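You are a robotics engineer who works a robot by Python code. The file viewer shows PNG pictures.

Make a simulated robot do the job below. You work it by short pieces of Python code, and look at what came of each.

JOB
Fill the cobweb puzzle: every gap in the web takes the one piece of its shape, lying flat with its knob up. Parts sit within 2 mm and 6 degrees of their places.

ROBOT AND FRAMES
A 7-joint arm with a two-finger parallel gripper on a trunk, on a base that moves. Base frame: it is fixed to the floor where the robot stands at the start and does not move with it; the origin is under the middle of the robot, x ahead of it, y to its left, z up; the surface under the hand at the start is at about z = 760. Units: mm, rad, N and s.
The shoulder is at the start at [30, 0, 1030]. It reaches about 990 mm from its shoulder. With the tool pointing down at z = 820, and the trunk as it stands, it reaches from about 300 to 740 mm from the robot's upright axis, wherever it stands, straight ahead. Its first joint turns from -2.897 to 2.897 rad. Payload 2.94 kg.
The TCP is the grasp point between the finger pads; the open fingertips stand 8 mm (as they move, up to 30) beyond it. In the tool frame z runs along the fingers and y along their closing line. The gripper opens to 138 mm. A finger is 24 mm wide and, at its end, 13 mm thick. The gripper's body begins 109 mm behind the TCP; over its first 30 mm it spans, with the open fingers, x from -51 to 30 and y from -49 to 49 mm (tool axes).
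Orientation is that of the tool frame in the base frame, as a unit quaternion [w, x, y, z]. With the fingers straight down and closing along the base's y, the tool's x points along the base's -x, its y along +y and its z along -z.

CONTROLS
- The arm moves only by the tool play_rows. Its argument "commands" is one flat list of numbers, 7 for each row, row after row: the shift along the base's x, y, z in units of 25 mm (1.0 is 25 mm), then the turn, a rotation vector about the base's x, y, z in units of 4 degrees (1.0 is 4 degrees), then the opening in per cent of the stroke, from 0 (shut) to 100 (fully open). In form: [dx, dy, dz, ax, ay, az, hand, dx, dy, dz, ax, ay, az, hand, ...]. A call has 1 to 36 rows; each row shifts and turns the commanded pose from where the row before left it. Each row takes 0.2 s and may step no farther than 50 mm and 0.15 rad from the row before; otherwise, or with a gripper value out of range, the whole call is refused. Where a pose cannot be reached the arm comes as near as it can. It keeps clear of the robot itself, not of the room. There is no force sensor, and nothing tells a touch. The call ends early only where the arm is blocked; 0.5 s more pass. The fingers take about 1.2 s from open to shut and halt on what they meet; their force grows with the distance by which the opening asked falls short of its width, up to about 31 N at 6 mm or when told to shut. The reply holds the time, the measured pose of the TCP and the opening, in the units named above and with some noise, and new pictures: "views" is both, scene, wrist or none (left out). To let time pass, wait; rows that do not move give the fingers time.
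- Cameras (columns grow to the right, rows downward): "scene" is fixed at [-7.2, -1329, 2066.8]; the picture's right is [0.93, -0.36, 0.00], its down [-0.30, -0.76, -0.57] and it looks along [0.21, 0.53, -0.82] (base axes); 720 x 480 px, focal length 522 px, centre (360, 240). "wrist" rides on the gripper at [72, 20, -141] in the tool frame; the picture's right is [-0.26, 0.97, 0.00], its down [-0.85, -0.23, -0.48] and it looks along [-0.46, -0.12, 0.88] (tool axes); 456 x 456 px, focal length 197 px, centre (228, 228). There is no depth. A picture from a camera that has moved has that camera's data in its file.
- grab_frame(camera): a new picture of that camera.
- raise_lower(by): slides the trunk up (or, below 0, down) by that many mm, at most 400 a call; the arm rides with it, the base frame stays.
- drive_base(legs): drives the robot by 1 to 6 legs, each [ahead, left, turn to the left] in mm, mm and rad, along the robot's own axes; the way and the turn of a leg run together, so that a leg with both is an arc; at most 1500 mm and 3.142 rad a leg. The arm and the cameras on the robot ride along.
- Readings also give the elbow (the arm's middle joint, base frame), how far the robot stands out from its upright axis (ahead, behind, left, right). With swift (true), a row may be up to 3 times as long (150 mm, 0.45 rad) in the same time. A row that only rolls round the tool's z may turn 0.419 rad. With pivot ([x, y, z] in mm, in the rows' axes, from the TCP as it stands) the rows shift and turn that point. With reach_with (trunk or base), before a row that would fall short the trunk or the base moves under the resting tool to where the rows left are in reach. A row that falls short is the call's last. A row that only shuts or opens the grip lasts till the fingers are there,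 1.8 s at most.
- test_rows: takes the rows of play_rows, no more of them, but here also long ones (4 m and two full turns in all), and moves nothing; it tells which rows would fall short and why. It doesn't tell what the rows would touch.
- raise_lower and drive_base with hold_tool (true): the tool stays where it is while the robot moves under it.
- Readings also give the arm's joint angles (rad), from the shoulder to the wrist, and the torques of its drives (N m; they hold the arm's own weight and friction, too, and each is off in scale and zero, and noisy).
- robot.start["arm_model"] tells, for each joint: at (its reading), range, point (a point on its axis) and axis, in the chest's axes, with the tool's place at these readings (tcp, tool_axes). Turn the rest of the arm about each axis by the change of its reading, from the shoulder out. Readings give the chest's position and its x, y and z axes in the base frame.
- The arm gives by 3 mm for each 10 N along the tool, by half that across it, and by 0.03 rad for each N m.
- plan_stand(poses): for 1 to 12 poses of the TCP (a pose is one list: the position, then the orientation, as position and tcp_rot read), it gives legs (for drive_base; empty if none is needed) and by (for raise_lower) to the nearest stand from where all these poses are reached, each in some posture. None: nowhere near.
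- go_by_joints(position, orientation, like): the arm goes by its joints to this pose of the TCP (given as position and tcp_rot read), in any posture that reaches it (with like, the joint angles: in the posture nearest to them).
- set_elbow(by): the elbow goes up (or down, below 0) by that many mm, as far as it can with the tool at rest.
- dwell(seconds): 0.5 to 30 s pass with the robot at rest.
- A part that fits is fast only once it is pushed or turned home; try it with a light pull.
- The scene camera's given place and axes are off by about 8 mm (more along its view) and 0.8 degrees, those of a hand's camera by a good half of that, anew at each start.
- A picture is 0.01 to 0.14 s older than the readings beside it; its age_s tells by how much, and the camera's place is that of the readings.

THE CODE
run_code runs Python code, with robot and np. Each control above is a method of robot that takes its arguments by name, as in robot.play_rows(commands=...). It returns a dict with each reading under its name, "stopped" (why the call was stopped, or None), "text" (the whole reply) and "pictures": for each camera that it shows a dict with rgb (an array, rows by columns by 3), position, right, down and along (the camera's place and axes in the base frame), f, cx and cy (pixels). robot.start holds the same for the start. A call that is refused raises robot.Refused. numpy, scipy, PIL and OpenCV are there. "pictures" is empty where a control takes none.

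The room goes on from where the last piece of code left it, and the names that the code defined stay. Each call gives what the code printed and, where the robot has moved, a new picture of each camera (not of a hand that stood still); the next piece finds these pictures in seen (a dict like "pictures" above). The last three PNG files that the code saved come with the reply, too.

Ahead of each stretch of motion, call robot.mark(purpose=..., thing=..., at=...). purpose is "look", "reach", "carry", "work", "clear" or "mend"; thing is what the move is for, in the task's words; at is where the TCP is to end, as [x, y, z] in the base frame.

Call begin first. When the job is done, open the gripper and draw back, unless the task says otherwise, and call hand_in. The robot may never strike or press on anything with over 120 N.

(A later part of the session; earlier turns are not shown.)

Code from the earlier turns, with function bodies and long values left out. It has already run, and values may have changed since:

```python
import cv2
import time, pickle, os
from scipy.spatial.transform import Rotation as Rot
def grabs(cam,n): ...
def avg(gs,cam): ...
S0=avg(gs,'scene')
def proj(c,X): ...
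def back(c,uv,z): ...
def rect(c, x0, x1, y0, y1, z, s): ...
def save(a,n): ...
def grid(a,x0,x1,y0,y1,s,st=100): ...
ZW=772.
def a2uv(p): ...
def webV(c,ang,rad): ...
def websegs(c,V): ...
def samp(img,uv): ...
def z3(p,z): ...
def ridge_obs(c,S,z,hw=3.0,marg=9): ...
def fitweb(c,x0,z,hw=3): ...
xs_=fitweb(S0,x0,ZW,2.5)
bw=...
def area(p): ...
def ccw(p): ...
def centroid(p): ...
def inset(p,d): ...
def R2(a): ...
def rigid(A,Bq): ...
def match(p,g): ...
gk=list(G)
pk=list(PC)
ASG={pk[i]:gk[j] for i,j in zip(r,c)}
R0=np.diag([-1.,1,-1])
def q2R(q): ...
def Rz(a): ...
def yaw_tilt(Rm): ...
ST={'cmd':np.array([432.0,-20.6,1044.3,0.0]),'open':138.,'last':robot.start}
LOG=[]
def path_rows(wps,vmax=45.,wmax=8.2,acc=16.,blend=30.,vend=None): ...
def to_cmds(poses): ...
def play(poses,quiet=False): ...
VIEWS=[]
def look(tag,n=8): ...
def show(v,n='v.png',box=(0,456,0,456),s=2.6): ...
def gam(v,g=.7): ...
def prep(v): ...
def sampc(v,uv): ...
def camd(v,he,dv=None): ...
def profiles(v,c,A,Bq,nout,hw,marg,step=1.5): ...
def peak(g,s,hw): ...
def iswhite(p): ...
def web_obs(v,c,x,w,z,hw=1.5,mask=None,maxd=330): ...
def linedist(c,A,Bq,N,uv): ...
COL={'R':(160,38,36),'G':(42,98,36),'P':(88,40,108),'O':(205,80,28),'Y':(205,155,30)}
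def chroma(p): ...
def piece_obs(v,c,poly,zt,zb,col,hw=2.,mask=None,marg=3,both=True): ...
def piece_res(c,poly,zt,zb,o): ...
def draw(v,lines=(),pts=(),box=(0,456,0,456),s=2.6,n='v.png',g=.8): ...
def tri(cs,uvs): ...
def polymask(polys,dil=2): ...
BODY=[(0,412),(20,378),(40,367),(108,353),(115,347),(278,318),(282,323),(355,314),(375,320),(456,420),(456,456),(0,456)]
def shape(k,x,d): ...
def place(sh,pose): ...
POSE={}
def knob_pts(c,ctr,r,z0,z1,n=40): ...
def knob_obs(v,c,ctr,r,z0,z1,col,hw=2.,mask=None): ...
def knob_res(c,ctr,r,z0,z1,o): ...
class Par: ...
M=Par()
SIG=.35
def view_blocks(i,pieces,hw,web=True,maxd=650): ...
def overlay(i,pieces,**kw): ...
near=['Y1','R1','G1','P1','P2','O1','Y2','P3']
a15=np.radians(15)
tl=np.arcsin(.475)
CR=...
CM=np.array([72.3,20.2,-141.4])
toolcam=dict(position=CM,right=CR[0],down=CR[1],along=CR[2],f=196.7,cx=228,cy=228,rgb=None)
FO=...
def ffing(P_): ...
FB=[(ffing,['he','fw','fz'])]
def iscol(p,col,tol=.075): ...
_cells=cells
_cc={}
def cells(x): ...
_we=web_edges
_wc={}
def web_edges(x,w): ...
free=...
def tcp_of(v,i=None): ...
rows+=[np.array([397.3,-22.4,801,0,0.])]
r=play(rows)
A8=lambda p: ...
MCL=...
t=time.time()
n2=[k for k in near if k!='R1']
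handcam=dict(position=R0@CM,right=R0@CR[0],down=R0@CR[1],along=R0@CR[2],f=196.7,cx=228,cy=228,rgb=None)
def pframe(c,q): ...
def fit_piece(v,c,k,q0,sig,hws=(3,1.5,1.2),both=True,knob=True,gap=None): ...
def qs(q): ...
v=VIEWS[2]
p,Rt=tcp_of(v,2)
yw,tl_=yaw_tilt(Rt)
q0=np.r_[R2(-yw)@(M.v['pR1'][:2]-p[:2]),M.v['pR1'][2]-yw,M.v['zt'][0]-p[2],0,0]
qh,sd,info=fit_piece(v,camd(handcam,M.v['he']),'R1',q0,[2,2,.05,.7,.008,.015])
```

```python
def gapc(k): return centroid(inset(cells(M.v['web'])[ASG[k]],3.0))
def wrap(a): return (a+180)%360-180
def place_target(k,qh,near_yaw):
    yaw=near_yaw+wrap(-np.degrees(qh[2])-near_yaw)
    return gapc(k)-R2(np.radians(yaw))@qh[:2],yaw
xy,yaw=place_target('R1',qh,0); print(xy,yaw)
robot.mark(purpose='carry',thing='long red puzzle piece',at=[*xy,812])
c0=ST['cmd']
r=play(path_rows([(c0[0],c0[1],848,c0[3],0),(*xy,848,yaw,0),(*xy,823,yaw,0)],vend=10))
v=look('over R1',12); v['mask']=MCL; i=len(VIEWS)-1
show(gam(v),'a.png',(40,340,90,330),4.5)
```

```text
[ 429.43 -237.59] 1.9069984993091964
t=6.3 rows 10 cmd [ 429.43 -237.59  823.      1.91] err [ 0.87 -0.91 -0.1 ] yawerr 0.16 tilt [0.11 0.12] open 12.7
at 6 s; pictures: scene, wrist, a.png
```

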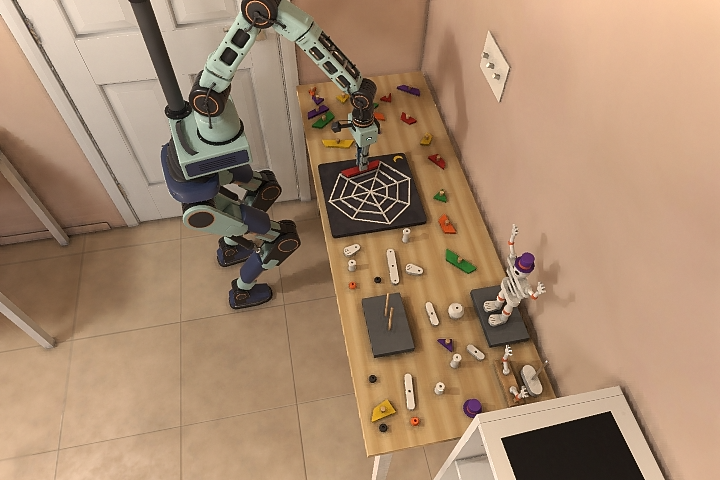

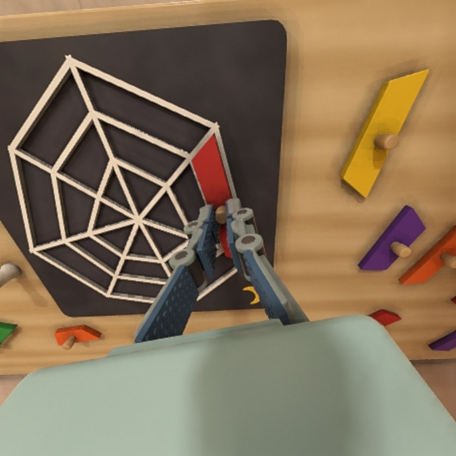

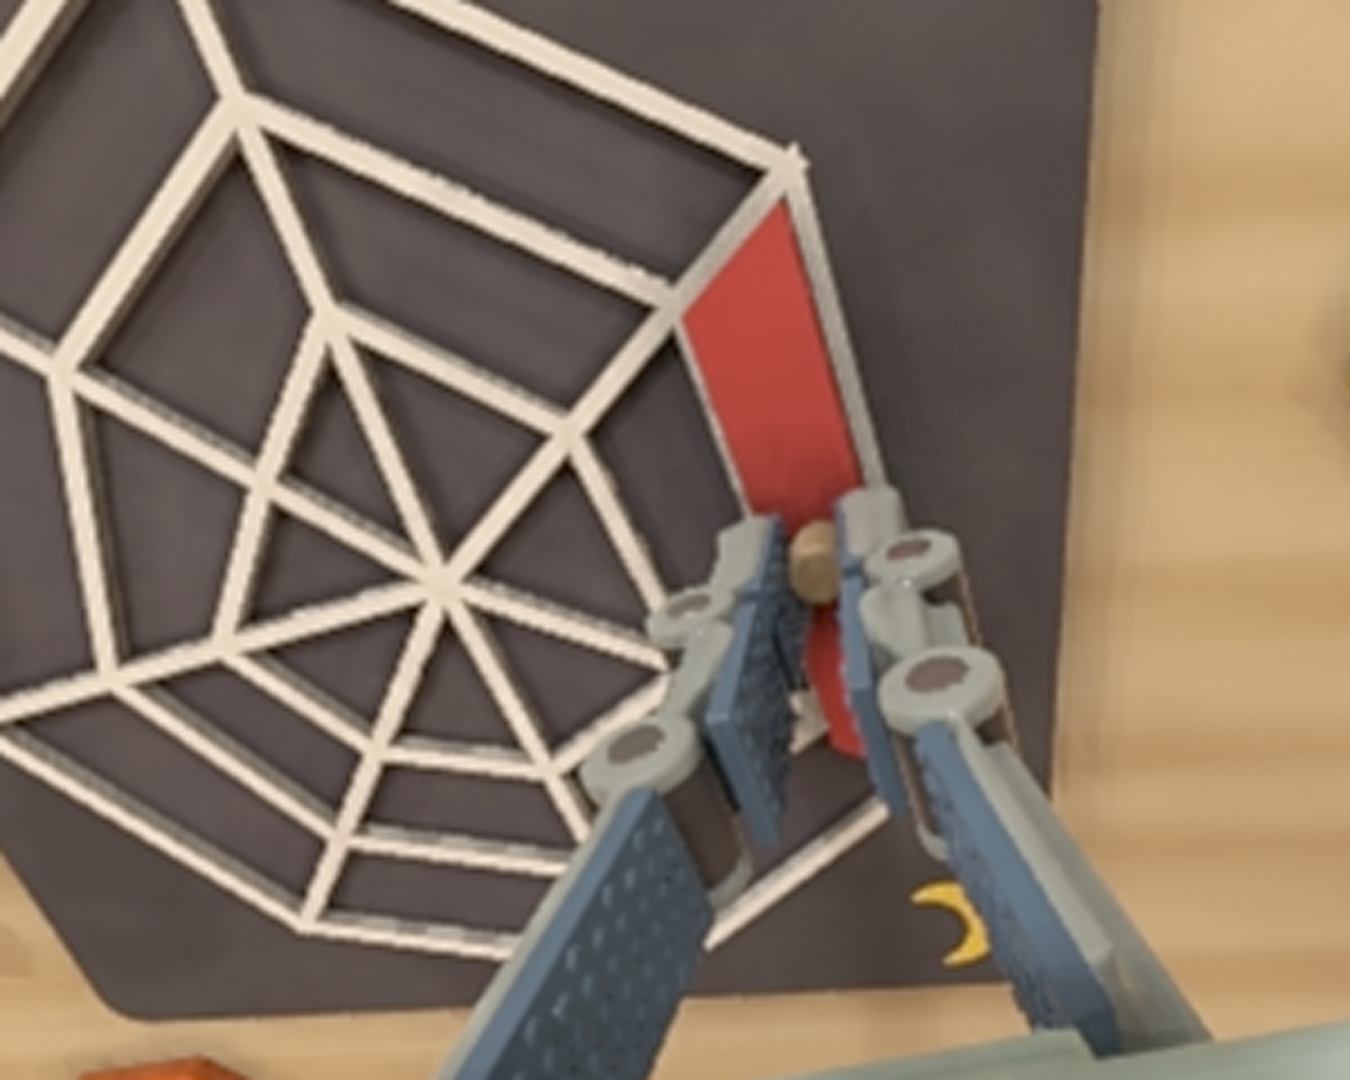

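```python
def held_mask(k,qh,dil=2):
    cp=pframe(camd(handcam,M.v['he']),qh); sh=shape(k,M.v['web'],M.v['d'][0])
    pts=np.r_[proj(cp,z3(sh,0)),proj(cp,z3(sh,-M.v['th'][0]))]
    return polymask([cv2.convexHull(pts.astype(np.float32))[:,0]],dil)
v['mask']=MCL|held_mask('R1',qh)
t=time.time()
VP={0:near,1:near,2:n2,3:['Y1','P3']}
B01=view_blocks(0,near,1.2)+view_blocks(1,near,1.2)+view_blocks(2,n2,1.2)
for hw in(2,1.2):
    bl=B01+view_blocks(3,VP[3],hw)+FB
    M.solve(bl,free+['v2','v3'],iters=5)
    print(hw,time.time()-t,np.median(np.abs(np.concatenate(M.res)))*SIG*1.48)
for k in free[:14]+['v2','v3']: print(k,M.v[k],M.sd[k])
overlay(3,VP[3],n='b.png',box=(0,456,40,330),s=3.4)
def world_of_held(i,qh):
    """pose of the held piece in the base frame at view i"""
    c=camd(VIEWS[i],M.v['he'],M.v['v%d'%i]); h=camd(handcam,M.v['he'])
    Mc=np.stack([c['right'],c['down'],c['along']],1); Mh=np.stack([h['right'],h['down'],h['along']],1); Rw=Mc@Mh.T
    p=c['position']+Rw@(np.array([qh[0],qh[1],qh[3]])-h['position']); Rp=Rw@Rot.from_rotvec([qh[4],qh[5],0]).as_matrix()@Rz(qh[2])
    y,t=yaw_tilt(Rp@R0); return np.array([p[0],p[1],y,p[2],t[0],t[1]])
v=VIEWS[2]; qa,sd,info=fit_piece(v,camd(handcam,M.v['he']),'R1',q0,[2,2,.05,.5,.005,.01]); print('on table',qs(qa),info)
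v=VIEWS[3]; v['mask']=MCL; qb,sd,info=fit_piece(v,camd(handcam,M.v['he']),'R1',qa,[2,2,.05,.3,.003,.01]); print('hover',qs(qb),info)
draw(v,v['pl'],v['pp'],(155,295,120,290),7,'a.png')
for q in(qa,qb):
    w=world_of_held(3,q); print(qs(w),'offset',w[:2]-gapc('R1'))
```

```text
2 15.296586990356445 0.1137035268878216
1.2 27.00791025161743 0.1093317235084191
he [ 4.14 -0.5  -1.91  1.9  -0.46  2.84 -1.57] [0.3  0.41 0.87 1.03 1.16 1.58 1.78]
v0 [ 0.15 -0.15  0.07 -1.5  -0.13 -1.07] [0.26 0.24 0.26 0.81 0.88 0.75]
v1 [-0.25  0.53 -0.17 -0.62 -1.36  1.09] [0.2  0.18 0.16 0.78 0.84 0.75]
web [ 424.42 -331.9     3.08    2.14    0.94    0.05   -0.76   -1.51   -2.42   64.11  102.46  137.34   52.     90.09  124.96   63.25  100.72  136.55   59.1
   97.97  141.35   57.26   93.02  132.3    62.7    95.16  140.15   43.99   87.9   123.98] [0.57 0.48 0.   0.   0.   0.   0.   0.   0.   0.14 0.15 0.18 0.11 0.14 0.18 0.14 0.16 0.2  0.14 0.17 0.24 0.16 0.2  0.26 0.17 0.19 0.27 0.1  0.14 0.18]
zw [773.78] [0.9]
w [2.04] [0.02]
zt [766.76] [0.9]
th [8.91] [0.14]
d [2.62] [0.08]
kr [5.92] [0.06]
kh [15.73] [0.26]
fw [11.37] [0.23]
fz [ 8.1 28.5] [0.64 0.97]
bw [0.35] [0.01]
v2 [ 0.06 -0.41  0.59  0.13  1.01  0.27] [0.22 0.2  0.19 0.79 0.85 0.76]
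v3 [ 0.03  0.01 -0.5   1.87  0.71 -0.37] [0.28 0.26 0.19 0.82 0.86 0.79]
on table [0.05 -0.53 | -1.93 deg | z -34.88 | tilt -0.13 -0.46] 0t:1(-0.10) 1b:40(-0.66) 2t:18(-0.04) 3t:35(-0.13)
hover [-0.21 -0.40 | -2.16 deg | z -34.57 | tilt -0.10 -0.37] 0t:1(+0.34) 1b:20(+0.85) 2t:18(-0.02) 3t:35(-0.01)
[429.04 -238.47 | -0.06 deg | z 788.94 | tilt 0.07 -0.37] offset [-0.08 -0.22]
[428.78 -238.35 | -0.29 deg | z 789.26 | tilt 0.10 -0.29] offset [-0.34 -0.09]
at 6 s; pictures: b.png, a.png
```

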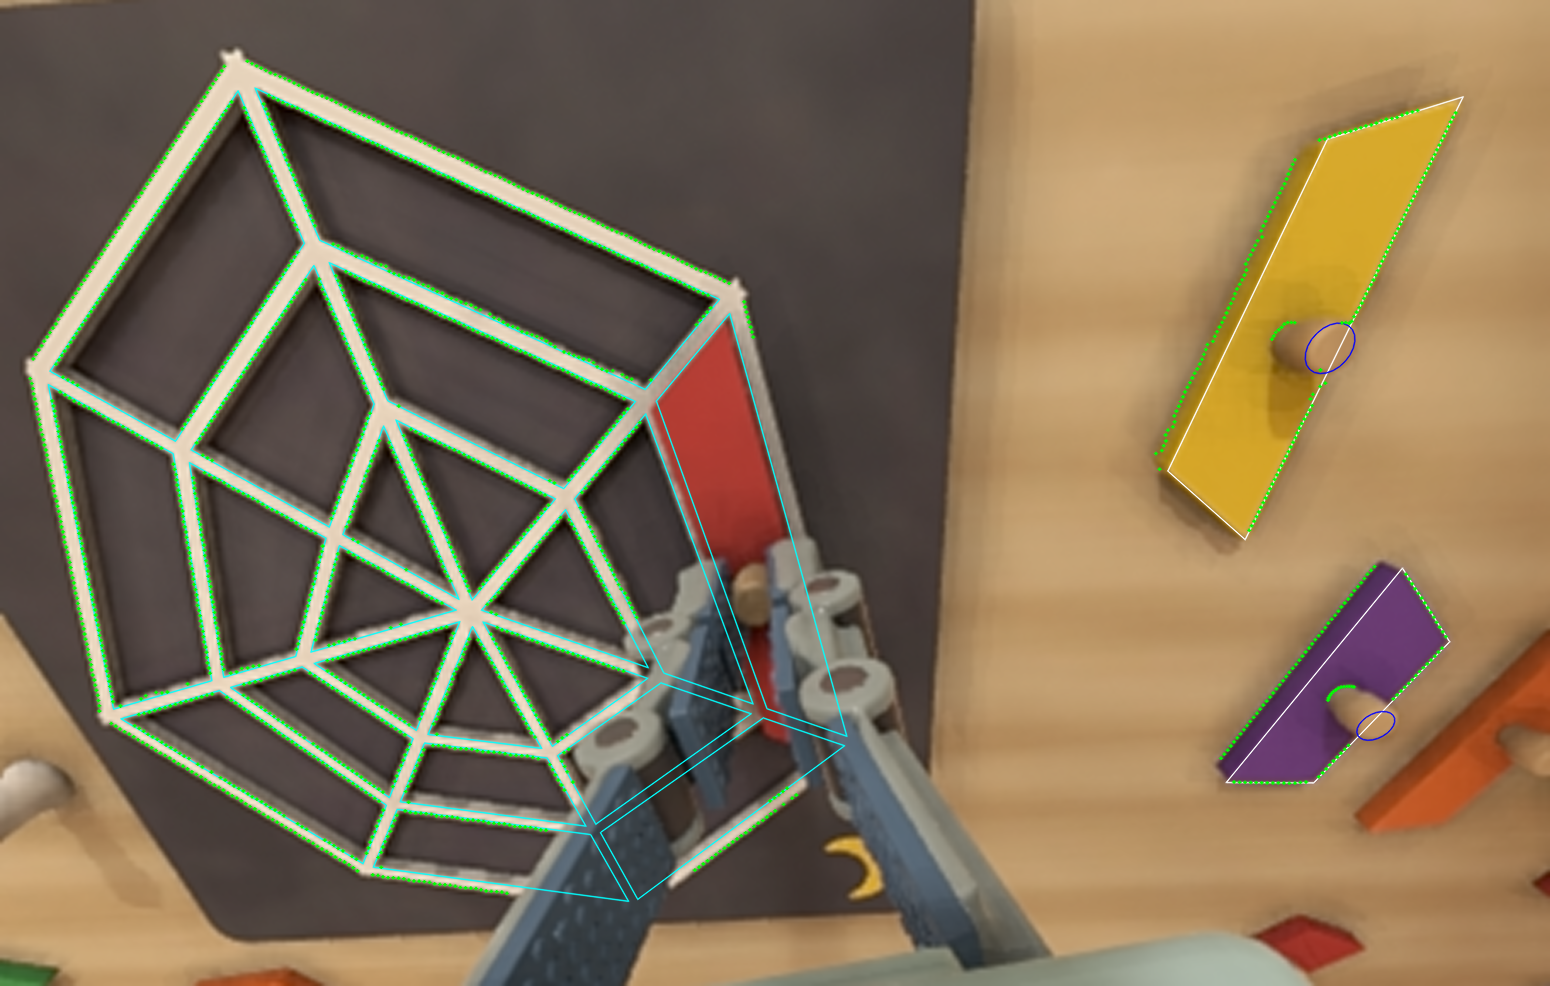

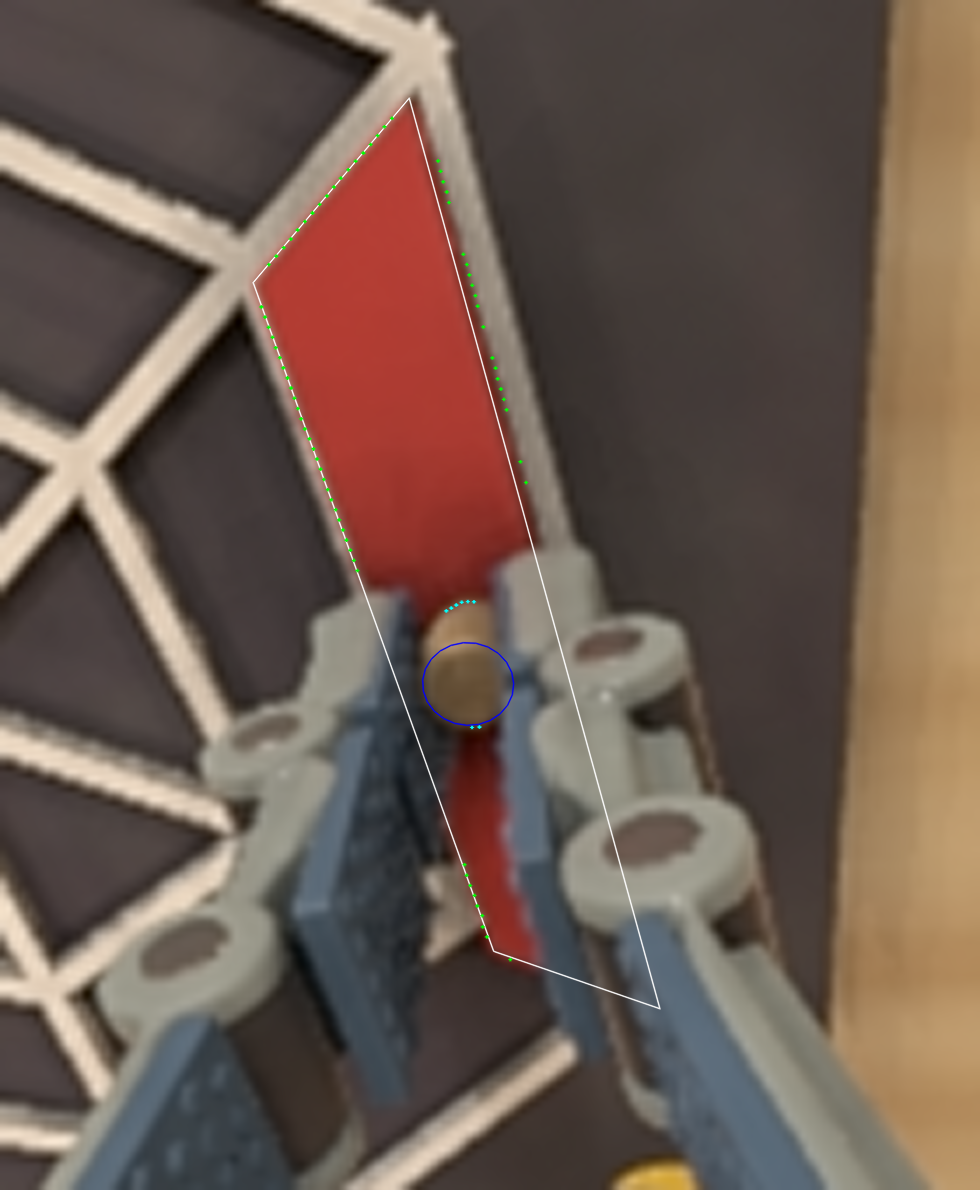

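```python
for i in(1,2,3):
    v=VIEWS[i]; c=camd(v,M.v['he'],M.v['v%d'%i]); A,Bq,N,K=web_edges(M.v['web'],M.v['w'][0]); Ds=np.arange(1,12,.25); out=[]
    for j in range(len(A)):
        if K[j] is None or K[j]==(1,2): continue
        dist=(c['position'][:2]-A[j])@N[j]
        if dist<90 or np.linalg.norm(Bq[j]-A[j])<35: continue
        t=np.linspace(.3,.7,20)[:,None]; p=A[j]+t*(Bq[j]-A[j])
        uv=np.array([proj(c,z3(p,M.v['zw'][0]-D)) for D in Ds])
        if uv.min()<5 or uv.max()>450 or (MCL|VIEWS[i]['mask'])[uv[...,1].astype(int),uv[...,0].astype(int)].any(): continue
        pr=sampc(v,uv).mean(1); g=np.linalg.norm(np.gradient(pr,axis=0),axis=1); m=Ds>3
        out.append(Ds[m][np.argmax(g[m])])
    print(i,sorted(out))
v=VIEWS[3]; show(gam(v,.55),'a.png',(0,130,60,260),7)
```

```text
1 [np.float64(4.75), np.float64(5.0), np.float64(5.0), np.float64(5.0), np.float64(5.25), np.float64(5.25), np.float64(5.25), np.float64(5.25), np.float64(10.5), np.float64(11.0), np.float64(11.75)]
2 [np.float64(4.5), np.float64(4.75), np.float64(5.0)]
3 [np.float64(3.25), np.float64(3.25), np.float64(4.75), np.float64(5.0), np.float64(5.0), np.float64(5.0), np.float64(5.25), np.float64(5.25), np.float64(5.25), np.float64(5.25), np.float64(5.5), np.float64(5.5), np.float64(5.5)]
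at 6 s; pictures: a.png
```

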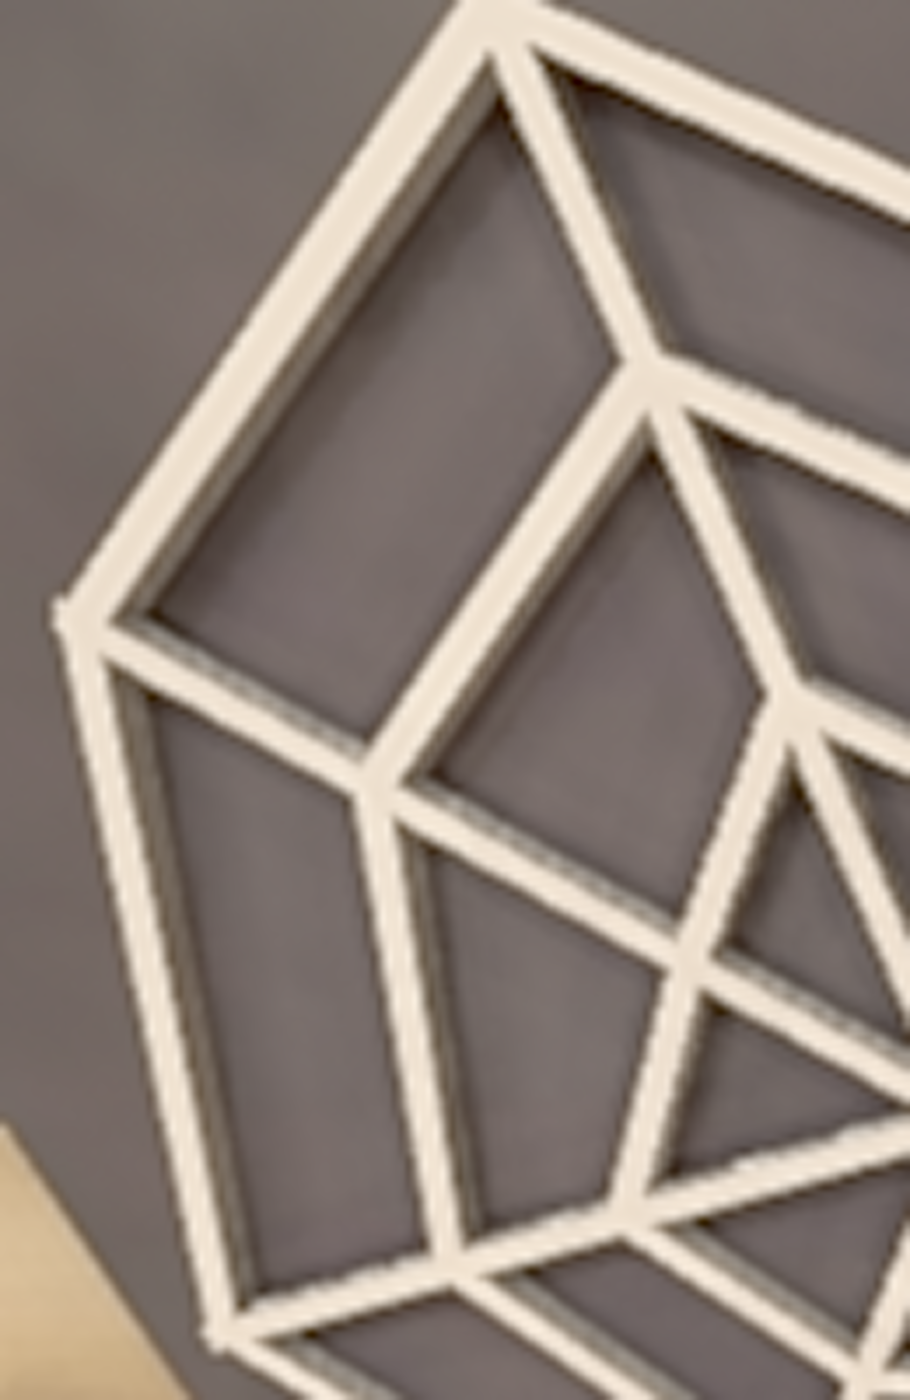

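```python
def fit_view(i,hws=(2,1.2),pieces=()):
    for hw in hws:
        bl=view_blocks(i,pieces,hw,maxd=330); M.solve(bl,['v%d'%i],iters=5)
    r=np.concatenate(M.res); return len(r),np.median(np.abs(r))*SIG*1.48
c0=ST['cmd'].copy(); tg=c0+[.2,.15,-12.3,.15]
robot.mark(purpose='carry',thing='long red puzzle piece',at=list(tg[:3]))
rows=[np.r_[tg[0],tg[1],c0[2]-4,tg[3],0],np.r_[tg[0],tg[1],c0[2]-9,tg[3],0],np.r_[tg,0]]
r=play(rows); print(r['joint torques'],LOG[-2][1]['joint torques'])
v=look('down R1',8); i=len(VIEWS)-1; v['mask']=MCL|held_mask('R1',qb); print(fit_view(i),M.v['v%d'%i])
v['mask']=MCL; qc,sd,info=fit_piece(v,camd(handcam,M.v['he']),'R1',qb,[2,2,.05,2,.01,.02]); print('down',qs(qc),info)
w=world_of_held(i,qc); print(qs(w),'offset',w[:2]-gapc('R1'))
show(gam(v),'a.png',(155,295,110,290),7)
```

```text
t=7.2 rows 3 cmd [ 429.63 -237.44  810.7     2.06] err [-0.63 -0.06  1.  ] yawerr 0.01 tilt [0.11 0.12] open 12.7
[0.28, -13.41, -1.44, -6.82, -0.1, 0.18, 0.14] [-0.1, -13.98, -1.44, -7.09, -0.05, -0.05, 0.13]
(1814, np.float64(0.10582124814527388)) [ 0.46 -0.36  0.1  -0.3   2.03 -0.04]
down [-1.25 -0.00 | -1.68 deg | z -32.81 | tilt -0.17 -0.21] 0t:1(-0.11) 1b:18(-0.34) 2t:7(+0.04) 3t:35(-0.07)
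[428.30 -237.59 | 0.23 deg | z 779.48 | tilt 0.06 -0.10] offset [-0.81  0.67]
at 7 s; pictures: scene, wrist, a.png
```

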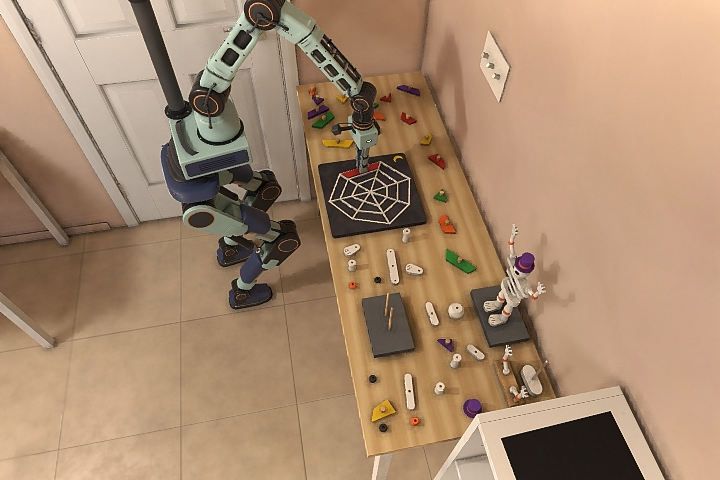

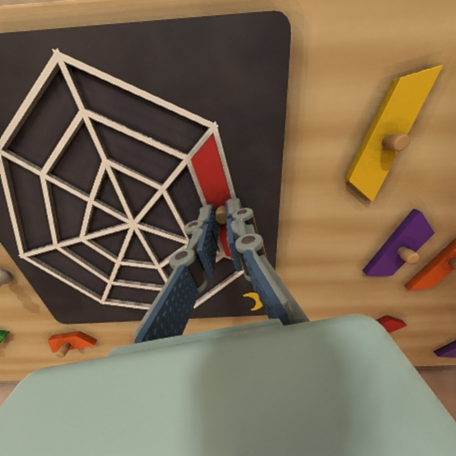

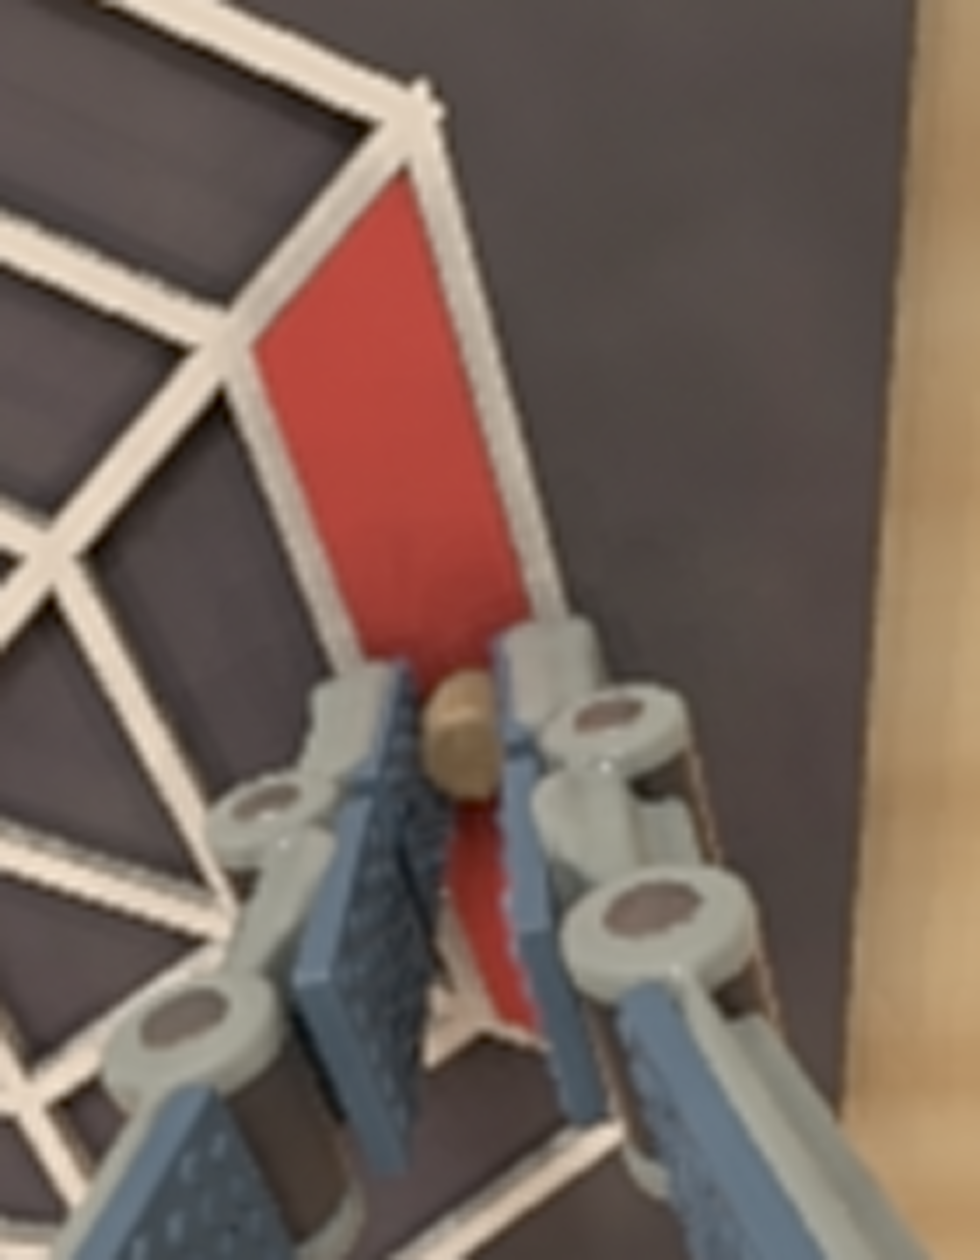

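```python
for j in (2,3,4):
    v=VIEWS[j]; v['mask']=MCL; q,sd,info=fit_piece(v,camd(handcam,M.v['he']),'R1',qb,[2,2,.05,.05,.001,.001],both=False); print(j,qs(q),info)
    print('  tcp',tcp_of(v,j)[0],v['read']['position'],tcp_of(v)[0])
w=world_of_held(4,q); print(qs(w),'offset',w[:2]-gapc('R1'))
ims=[cv2.resize(np.asarray(gam(VIEWS[j])['rgb'],np.float32)[125:265,185:245],None,fx=8,fy=8,interpolation=cv2.INTER_CUBIC) for j in(2,3,4)]
im=np.concatenate(ims,1); im[::80,::4]=(0,255,255); save(im,'a.png')
```

```text
2 [-0.06 -0.42 | -2.02 deg | z -34.57 | tilt -0.10 -0.37] 0t:1(-0.14) 2t:18(-0.05) 3t:35(-0.04)
  tcp [397.77 -22.2  801.14] [397.4, -22.1, 800.8] [397.85 -21.83 800.63]
3 [-0.16 -0.42 | -2.10 deg | z -34.56 | tilt -0.10 -0.38] 0t:1(+0.31) 2t:18(-0.02) 3t:35(-0.06)
  tcp [ 429.03 -238.06  823.83] [430.3, -238.5, 822.9] [ 429.1  -238.31  824.41]
4 [-1.09 -0.38 | -1.67 deg | z -34.56 | tilt -0.10 -0.38] 0t:1(+0.49) 2t:8(-0.01) 3t:35(-0.06)
  tcp [ 429.62 -237.67  812.29] [429.0, -237.5, 811.7] [ 429.45 -237.27  812.33]
[428.48 -237.96 | 0.24 deg | z 777.73 | tilt 0.14 -0.27] offset [-0.63  0.3 ]
at 7 s; pictures: a.png
```

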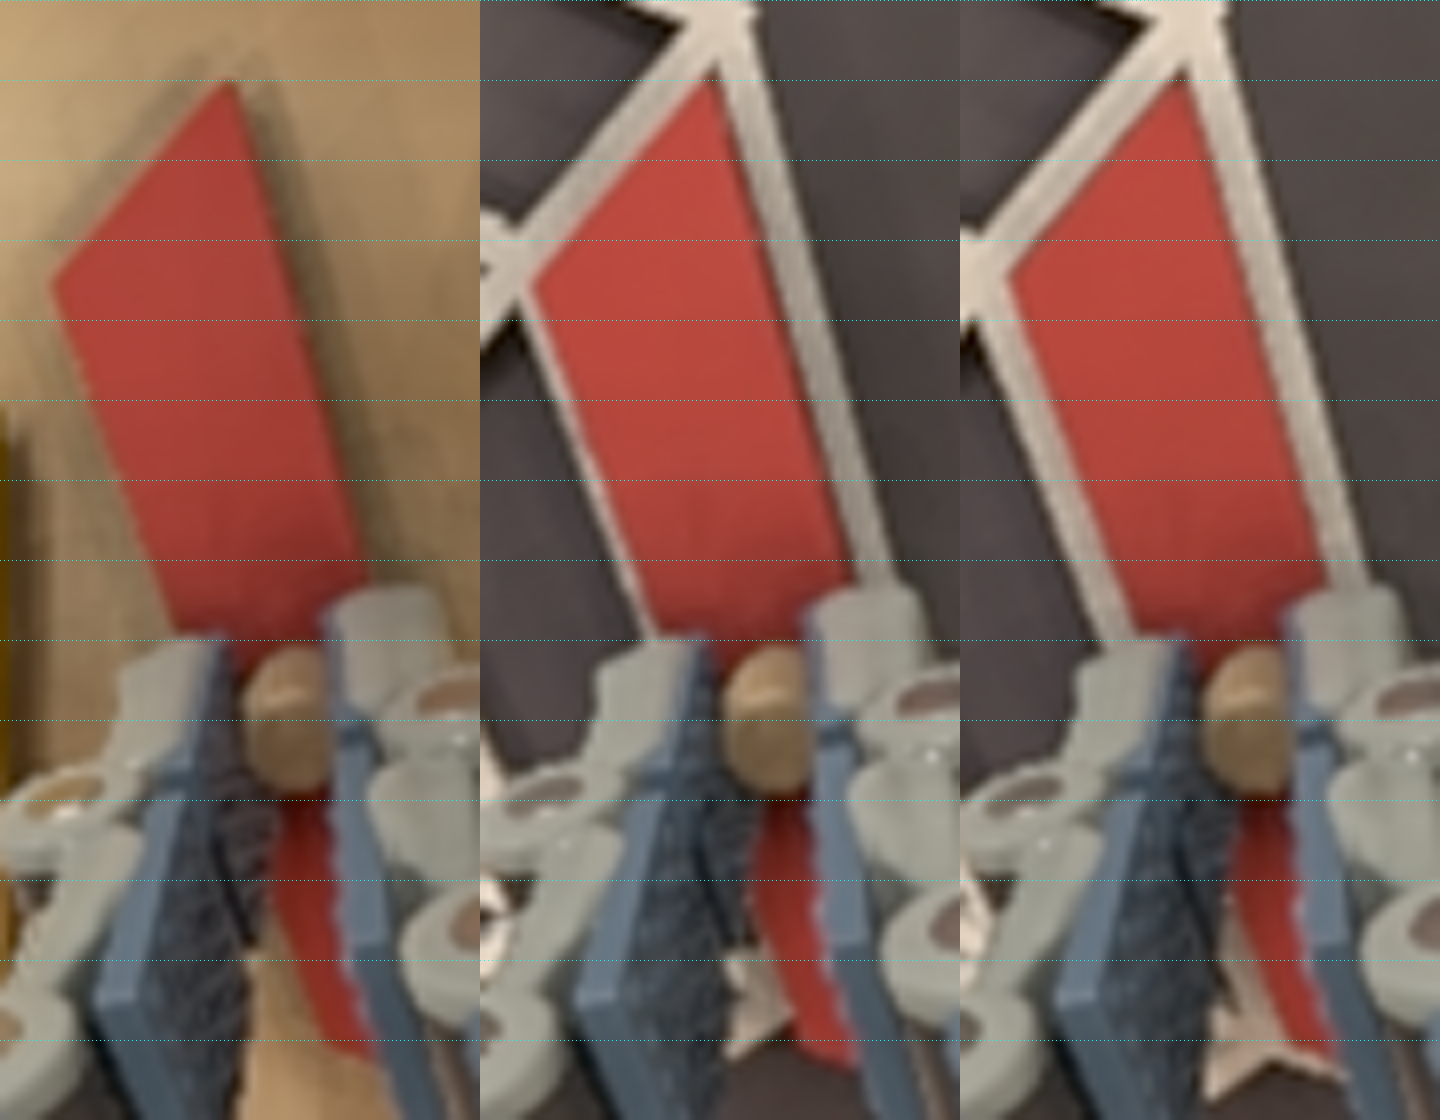

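```python
im=S0['rgb']; save(cv2.resize(255*(im[0:130,370:520]/255)**.8,None,fx=7,fy=7,interpolation=cv2.INTER_CUBIC),'a.png')
w=VIEWS[0]['rgb'][60:340,290:456]; w=(w-w.mean())*1.8+128; save(cv2.resize(w,None,fx=4,fy=4,interpolation=cv2.INTER_CUBIC),'b.png')
KN={g:centroid(inset(cells(M.v['web'])[g],3.0)) for g in gk}
def clear(g,psi,others,half=10.,thick=14.5):
    if not others: return 99.
    d=np.array([KN[o]-KN[g] for o in others])@R2(np.radians(psi))
    dx=np.clip(np.abs(d[:,0])-12.5,0,None); dy=np.clip(np.abs(d[:,1])-(half+thick),0,None)
    return np.hypot(dx,dy).min()-6
ps=np.arange(0,180,15); print('      ',' '.join('%4d'%p for p in ps))
for k in pk: g=ASG[k]; print(k,g,' '.join('%4.0f'%clear(g,p,[o for o in gk if o!=g]) for p in ps))
```

```text
0   15   30   45   60   75   90  105  120  135  150  165
Y1 (2, 2)   13   16   16   14   10    4    1    4    4    2    3    8
R1 (1, 2)   -1   -2   -2    4    8   11   11   10    7    2   -4   -1
G1 (3, 2)   16   11    5    2    5    5    4    3    9   14   17   17
P1 (6, 2)   15   16   16   13    8    2    3    4    4    1    5   11
P2 (3, 0)   -0   -1   -3    2    4    5    3   -2   -3   -2   -2   -4
O1 (6, 0)   -5   -6   -4    0   -1   -3    3    5    2   -2   -6   -6
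Y2 (1, 0)    2    1   -1   -0    2    2   -1    2    6    4   -1    1
P3 (4, 2)    2    5    5    2    4   10   14   17   17   14   10    4
O2 (0, 2)    9    4   -1    1    2    1   -1    4    9   13   14   13
G2 (0, 1)    9    4   -1    1    2    1   -1    4    9   13   14   13
R2 (0, 0)   -5   -6   -4    1    4    3    2    5    2   -2   -6   -6
R3 (3, 1)   15   11    5    2    4    5    3    3    8   13   16   17
Y3 (4, 1)    1    3    4    2    2    8   13   15   16   14   10    4
P4 (1, 1)   -1   -2   -2    4    8   11   11   10    7    2   -4   -1
O3 (4, 0)    0    3    2   -3   -6   -4   -5   -6   -3   -2   -2   -4
R4 (5, 1)    0    3    8   13   15   15   12    7    1    2    3    3
G3 (2, 0)   -0   -1   -3   -0    2    2   -1    2    6    4   -2   -2
O4 (2, 1)   13   16   16   14   10    4    1    4    4    2    3    8
G4 (5, 2)    4    3    8   13   16   17   16   12    6    2    4    5
P5 (5, 0)    0   -2   -1   -3   -6   -4   -5   -6   -2    2    3    3
Y4 (6, 1)   15   16   16   13    8    2    3    4    4    1    5   11
at 7 s; pictures: a.png, b.png
```

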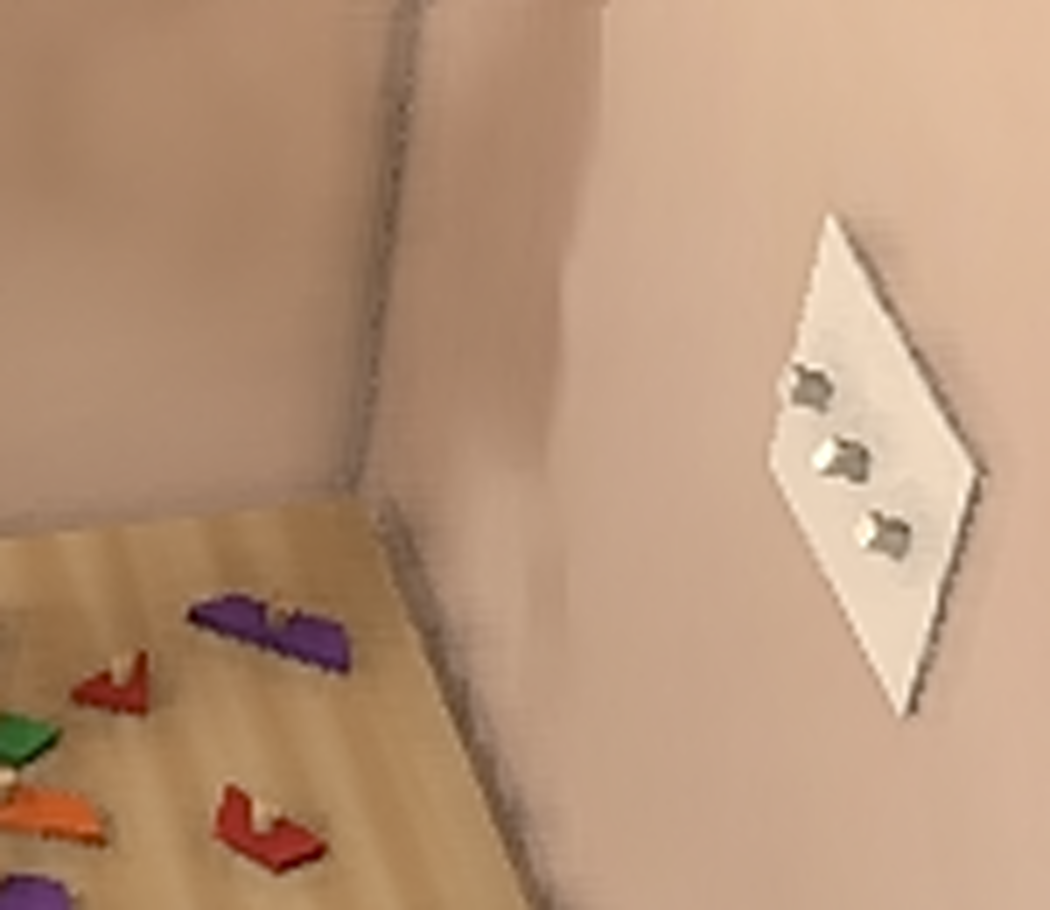

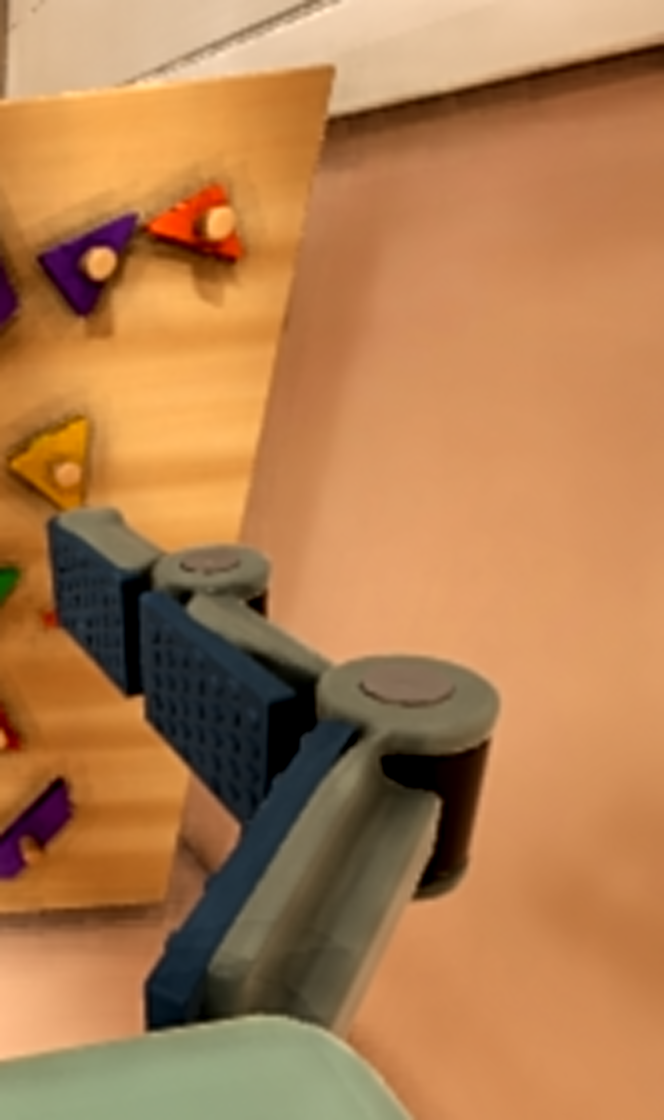

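```python
M.add('sc',np.zeros(7),[8,8,12,14,14,14,.01])
# start: shift so that the web found in the scene picture lands on the measured one
def fs0(P_):
    c=camd(S0,P_['sc']); x=P_['web']; Vw=np.r_[[x[:2]],webV(x[:2],x[2:9],x[9:].reshape(7,3)).reshape(-1,2)]; Vs=np.r_[[xs_[:2]],webV(xs_[:2],xs_[2:9],xs_[9:].reshape(7,3)).reshape(-1,2)]
    return ((proj(c,z3(Vw,P_['zw'][0]))-proj(S0,z3(Vs,ZW)))/.3).ravel()
M.solve([(fs0,['sc'])],['sc'])
for hw in(3,2,1.5):
    c=camd(S0,M.v['sc']); bl=[(fs0,['sc'])]
    for k in near:
        poly=place(shape(k,M.v['web'],M.v['d'][0]),M.v['p'+k]); zt=M.v['zt'][0]; o=piece_obs(S0,c,poly,zt,zt-8,k[0],hw)
        if len(o): bl.append((lambda P_,o=o,poly=poly:piece_res(camd(S0,P_['sc']),poly,zt,zt-8,o)/.5,['sc']))
    M.solve(bl,['sc'])
print(M.v['sc'],M.sd['sc']); SC=camd(S0,M.v['sc']); c0_=camd(VIEWS[0],M.v['he'],M.v['v0']); c1_=camd(VIEWS[1],M.v['he'],M.v['v1'])
def ray(c,u): d=c['along']+(u[0]-c['cx'])/c['f']*c['right']+(u[1]-c['cy'])/c['f']*c['down']; return d
def cross2(c1,u1,c2,u2):
    d1=ray(c1,u1)[:2]; d2=ray(c2,u2)[:2]; t=np.linalg.solve(np.stack([d1,-d2],1),c2['position'][:2]-c1['position'][:2]); return c1['position'][:2]+t[0]*d1
for us in[(370+405/7,100/7),(370+362/7,450/7)]: print('corner',cross2(SC,us,c0_,(290+190/4,60+848/4)))
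print('table corners',back(SC,(370+362/7,500/7),759),back(c0_,(290+163/4,60+903/4),759),back(c0_,(290+335/4,60+65/4),759),back(SC,(320+213/4.4,220+1038/4.4),759),back(SC,(320+1040/4.4,220+780/4.4),759))
print('door foot',back(SC,(140,223),0),back(SC,(305,200),0),back(c0_,(878/3,100/3),0),back(c0_,(875/3,240/3),0))
print('knees',tri([c0_,c1_],[np.array((478,260))/3,np.array((375,235))/2.6]),tri([c0_,c1_],[np.array((735,180))/3,np.array((665,142))/2.6]),'belly',tri([c0_,c1_],[np.array((400,90))/3,np.array((258,27))/2.6]))
B=(100,860,-1150,330); save(grid(rect(SC,*B,766,1.1),*B,1.1),'rs.png')
```

```text
[ -2.4   -2.5   -5.51  -7.17   5.62 -10.05  -0.  ] [3.81 3.56 3.85 2.21 2.29 1.53 0.01]
corner [874.16 238.1 ]
corner [875.43 238.68]
table corners [847.11 181.3  759.  ] [847.59 184.26 759.  ] [358.51 269.18 759.  ] [  123.06 -1077.36   759.  ] [  621.44 -1117.04   759.  ]
door foot [-450.78  474.78    0.  ] [351.14 328.65   0.  ] [ 98.03 377.15   0.  ] [266.46 353.24   0.  ]
knees (array([ 201.97, -183.52,  405.87]), [np.float64(0.04056168073430419), np.float64(0.0529944680447025)]) (array([201.71, 104.86, 368.92]), [np.float64(0.42847794112759763), np.float64(0.5620360131960955)]) belly (array([ 106.57, -166.36,  533.15]), [np.float64(0.19166303372722232), np.float64(0.28649372117374655)])
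at 7 s; pictures: rs.png
```

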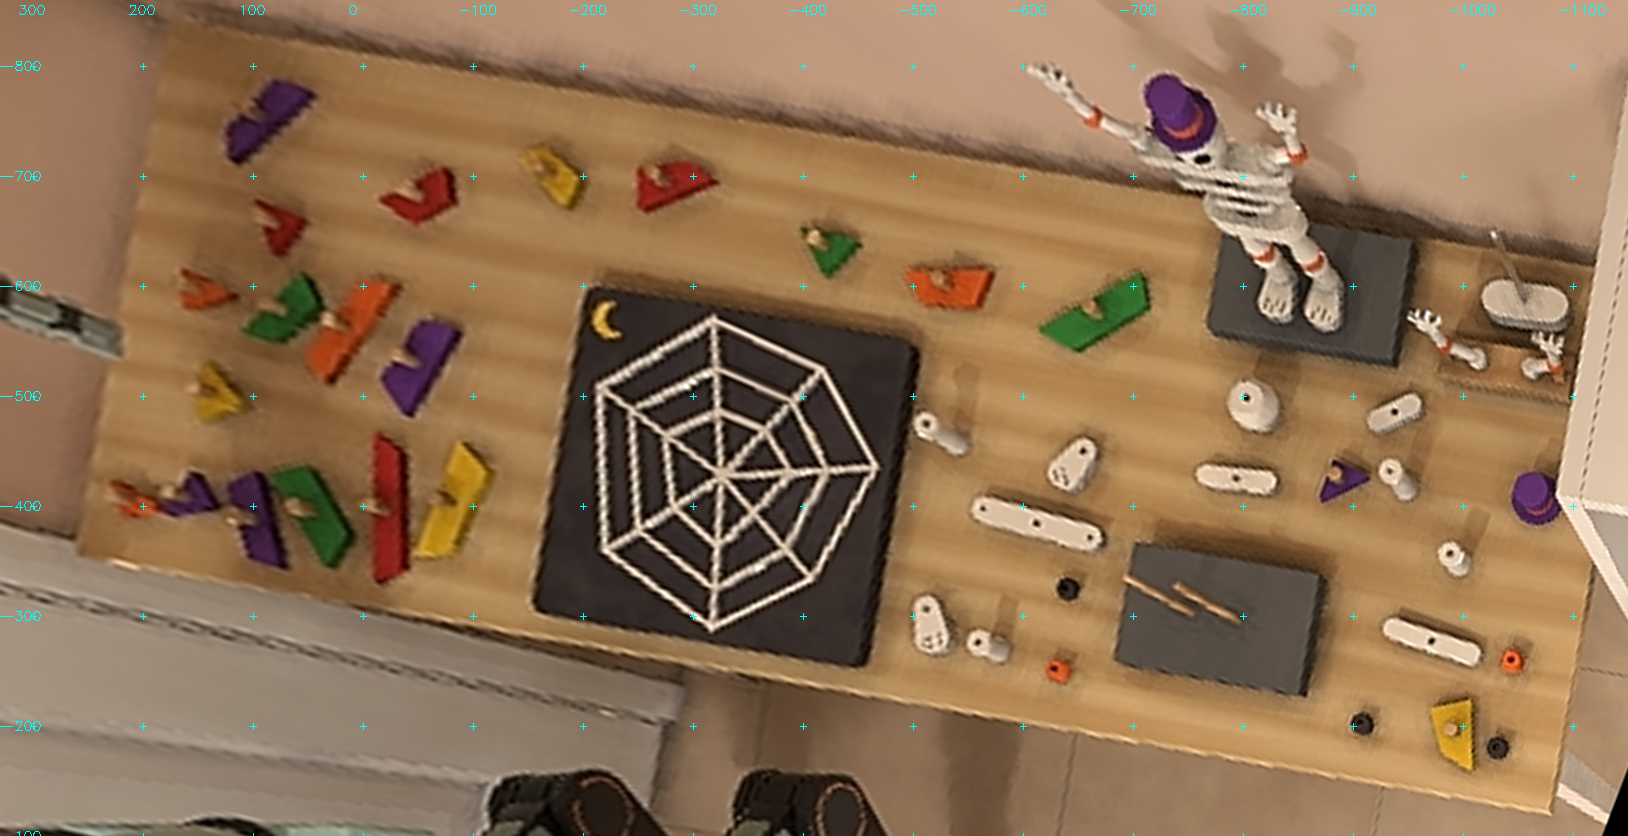

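```python
nW=np.array([.985,-.172]); mW=np.array([.172,.985])
for u in[(488,30),(510,67),(499,102),(480,66)]:
    d=ray(SC,u); t=(821-SC['position'][:2]@nW)/(d[:2]@nW); print('switch',SC['position']+t*d)
M.v['th'][0]=8.5
# first poses of the other pieces, from the corrected scene picture
for k in pk:
    if k in near: continue
    q0=np.r_[POSE[k][:2]+([0,4] if k in bw else [-2,2]),POSE[k][2],M.v['zt'][0],0,0]
    q,sd,info=fit_piece(S0,SC,k,q0,[8,8,.2,.01,1e-4,1e-4],hws=(3,2,1.5),knob=False); M.v['p'+k]=q[:3].copy(); M.prior['p'+k]=(q[:3].copy(),np.array([20,20,.5])); print(k,qs(q),info)
import itertools
def plan(seq,placed,psi0,xy0,stands):
    grid_=np.arange(-200,150,5.); placed=list(placed); best={psi0:(0,[])}; xy=np.array(xy0)
    for k in seq:
        g=ASG[k]; pp=M.v['p'+k]; turn=wrap(-np.degrees(pp[2])); b=np.array(stands(k))
        azg=np.degrees(np.arctan2(*(pp[:2]-b)[::-1])); azp=np.degrees(np.arctan2(*(KN[g]-b)[::-1])); new={}
        d1=np.linalg.norm(pp[:2]-xy)/45; d2=np.linalg.norm(pp[:2]-KN[g])/45
        for tn in {turn,turn-360*np.sign(turn)} if abs(turn)>150 else {turn}:
          for pe in grid_:
            pg=pe-tn
            if abs(pg-azg)>135 or abs(pe-azp)>135: continue
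            cam=pp[:2]+75*np.array([np.cos(np.radians(pg+164)),np.sin(np.radians(pg+164))])
            if 821-cam@nW<85 or 385-cam@mW<85: continue
            if k in('G4','O4','P5','Y4') and abs(pg+10)>95: continue
            cl=clear(g,pe,placed,half=9.5); cost=3*max(0,7-cl)**1.5+max(d2,abs(tn)/8.2)+.02*abs(tn)+.004*(abs(pg-azg)+abs(pe-azp))
            c,h=min(((c+max(d1,abs(pg-p)/8.2)+.02*abs(pg-p),h) for p,(c,h) in best.items()),key=lambda t:t[0])
            if pe not in new or new[pe][0]>c+cost: new[pe]=(c+cost,h+[(k,round(pg),pe,round(cl,1))])
        best=new; placed.append(g); xy=KN[g]
    return min(best.values(),key=lambda t:t[0])
stands=lambda k:(0,-520) if k in('O4','G4','P5','Y4') else (0,0)
rest=['Y1','G1','P1','P3','O2','G2','R3','P4','Y3','G3','R4','O4','G4','P5','Y4']
res=[]
for p in itertools.permutations(['Y2','P2','O1','R2','O3']):
    res.append((plan(list(p),[(1,2)],2.,KN[(1,2)],stands)[0],p))
res.sort(); print(res[:5])
c,h=plan(list(res[0][1])+rest,[(1,2)],2.,KN[(1,2)],stands); print(c); [print(x) for x in h];
```

```text
switch [ 788.65 -256.84 1225.86]
switch [ 759.73 -422.45 1229.9 ]
switch [ 760.37 -418.79 1112.83]
switch [ 788.12 -259.88 1110.91]
O2 [562.22 15.94 | 89.72 deg | z 766.76 | tilt -0.00 -0.00] 0t:3(-0.18) 1b:11(+0.27) 2t:3(-0.22) 3t:11(+0.02)
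G2 [573.77 75.06 | -96.74 deg | z 766.76 | tilt -0.00 -0.00] 0b:1(-0.30) 1t:2(-0.04)
R2 [656.61 78.35 | -161.97 deg | z 766.76 | tilt 0.00 0.00] 0b:2(+0.14) 1t:1(-0.00) 2b:2(+0.08)
R3 [681.47 -51.99 | 51.19 deg | z 766.76 | tilt -0.00 0.00] 1t:7(-0.01) 2t:2(-0.06) 3b:6(-0.04)
Y3 [702.47 -171.43 | -160.81 deg | z 766.76 | tilt 0.00 -0.00] 0t:1(-0.04) 1t:4(-0.28) 2b:1(-0.00) 3b:3(-0.32)
P4 [755.68 91.63 | 129.45 deg | z 766.76 | tilt 0.00 0.00] 0t:2(+0.06) 1b:12(+0.16) 2t:2(+0.06) 3t:5(-0.03)
O3 [596.65 149.57 | 152.77 deg | z 766.76 | tilt -0.00 -0.00] 0t:2(-0.06) 1b:4(+0.05) 2b:3(-0.09)
R4 [694.84 -275.87 | -39.04 deg | z 766.76 | tilt -0.00 -0.00] 0t:3(-0.17) 1b:4(+0.05) 2t:1(-0.29) 3t:3(+0.02)
G3 [634.57 -421.81 | -157.67 deg | z 766.76 | tilt -0.00 0.00] 0b:5(-0.08) 1t:2(-0.04) 2t:1(-0.04)
O4 [599.51 -532.78 | -25.21 deg | z 766.76 | tilt -0.00 -0.00] 1t:9(-0.01) 2t:2(-0.03) 3b:8(+0.18)
G4 [574.64 -668.73 | 148.88 deg | z 766.76 | tilt 0.00 -0.00] 0b:3(+0.13) 1t:12(+0.03) 2b:4(+0.13) 3b:15(+0.10)
P5 [424.84 -887.54 | -153.90 deg | z 766.76 | tilt 0.00 0.00] 0t:3(+0.05) 1b:9(+0.31) 2t:4(+0.05)
Y4 [195.06 -992.43 | 60.72 deg | z 766.76 | tilt -0.00 -0.00] 0t:6(-0.06) 1b:4(-0.59) 2t:6(-0.04) 3t:9(-0.06)
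Traceback (most recent call last):
  File "code21", line 34, in <module>
    res.append((plan(list(p),[(1,2)],2.,KN[(1,2)],stands)[0],p))
                ~~~~^^^^^^^^^^^^^^^^^^^^^^^^^^^^^^^^^^^^^
  File "code21", line 26, in plan
    c,h=min(((c+max(d1,abs(pg-p)/8.2)+.02*abs(pg-p),h) for p,(c,h) in best.items()),key=lambda t:t[0])
        ~~~^^^^^^^^^^^^^^^^^^^^^^^^^^^^^^^^^^^^^^^^^^^^^^^^^^^^^^^^^^^^^^^^^^^^^^^^^^^^^^^^^^^^^^^^^^^
ValueError: min() iterable argument is empty
at 7 s; pictures: none, as the robot has not moved
```

```python
Sn=avg(grabs('scene',3),'scene'); 
a=cv2.resize(S0['rgb'][0:100,290:380],None,fx=8,fy=8,interpolation=cv2.INTER_CUBIC)
b=cv2.resize(Sn['rgb'][80:180,315:405],None,fx=8,fy=8,interpolation=cv2.INTER_CUBIC)
def ring(im,o,ctr,r,col):
    t=np.linspace(0,2*np.pi,60); uv=proj(SC,np.array(ctr)+r*np.stack([np.cos(t),np.sin(t),0*t],1)); cv2.polylines(im,[((uv-o)*8).astype(np.int32)],True,col,1)
    cv2.circle(im,tuple(int(x) for x in (proj(SC,np.array(ctr))-o)*8),3,col,-1)
a=np.ascontiguousarray(np.clip(a*1.3,0,255).astype(np.uint8)); b=np.ascontiguousarray(np.clip(b*1.3,0,255).astype(np.uint8))
for im,o,vv in((a,(290,0),VIEWS[0]),(b,(315,80),VIEWS[4])):
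    ring(im,o,vv['position'],25,(255,0,0)); p=np.array(vv['read']['position']); ring(im,o,p+[0,0,160],120,(0,255,255)); ring(im,o,p+[0,0,272],55,(255,255,0))
save(np.concatenate([a,b],1),'a.png')
```

```text
at 7 s; pictures: a.png
```

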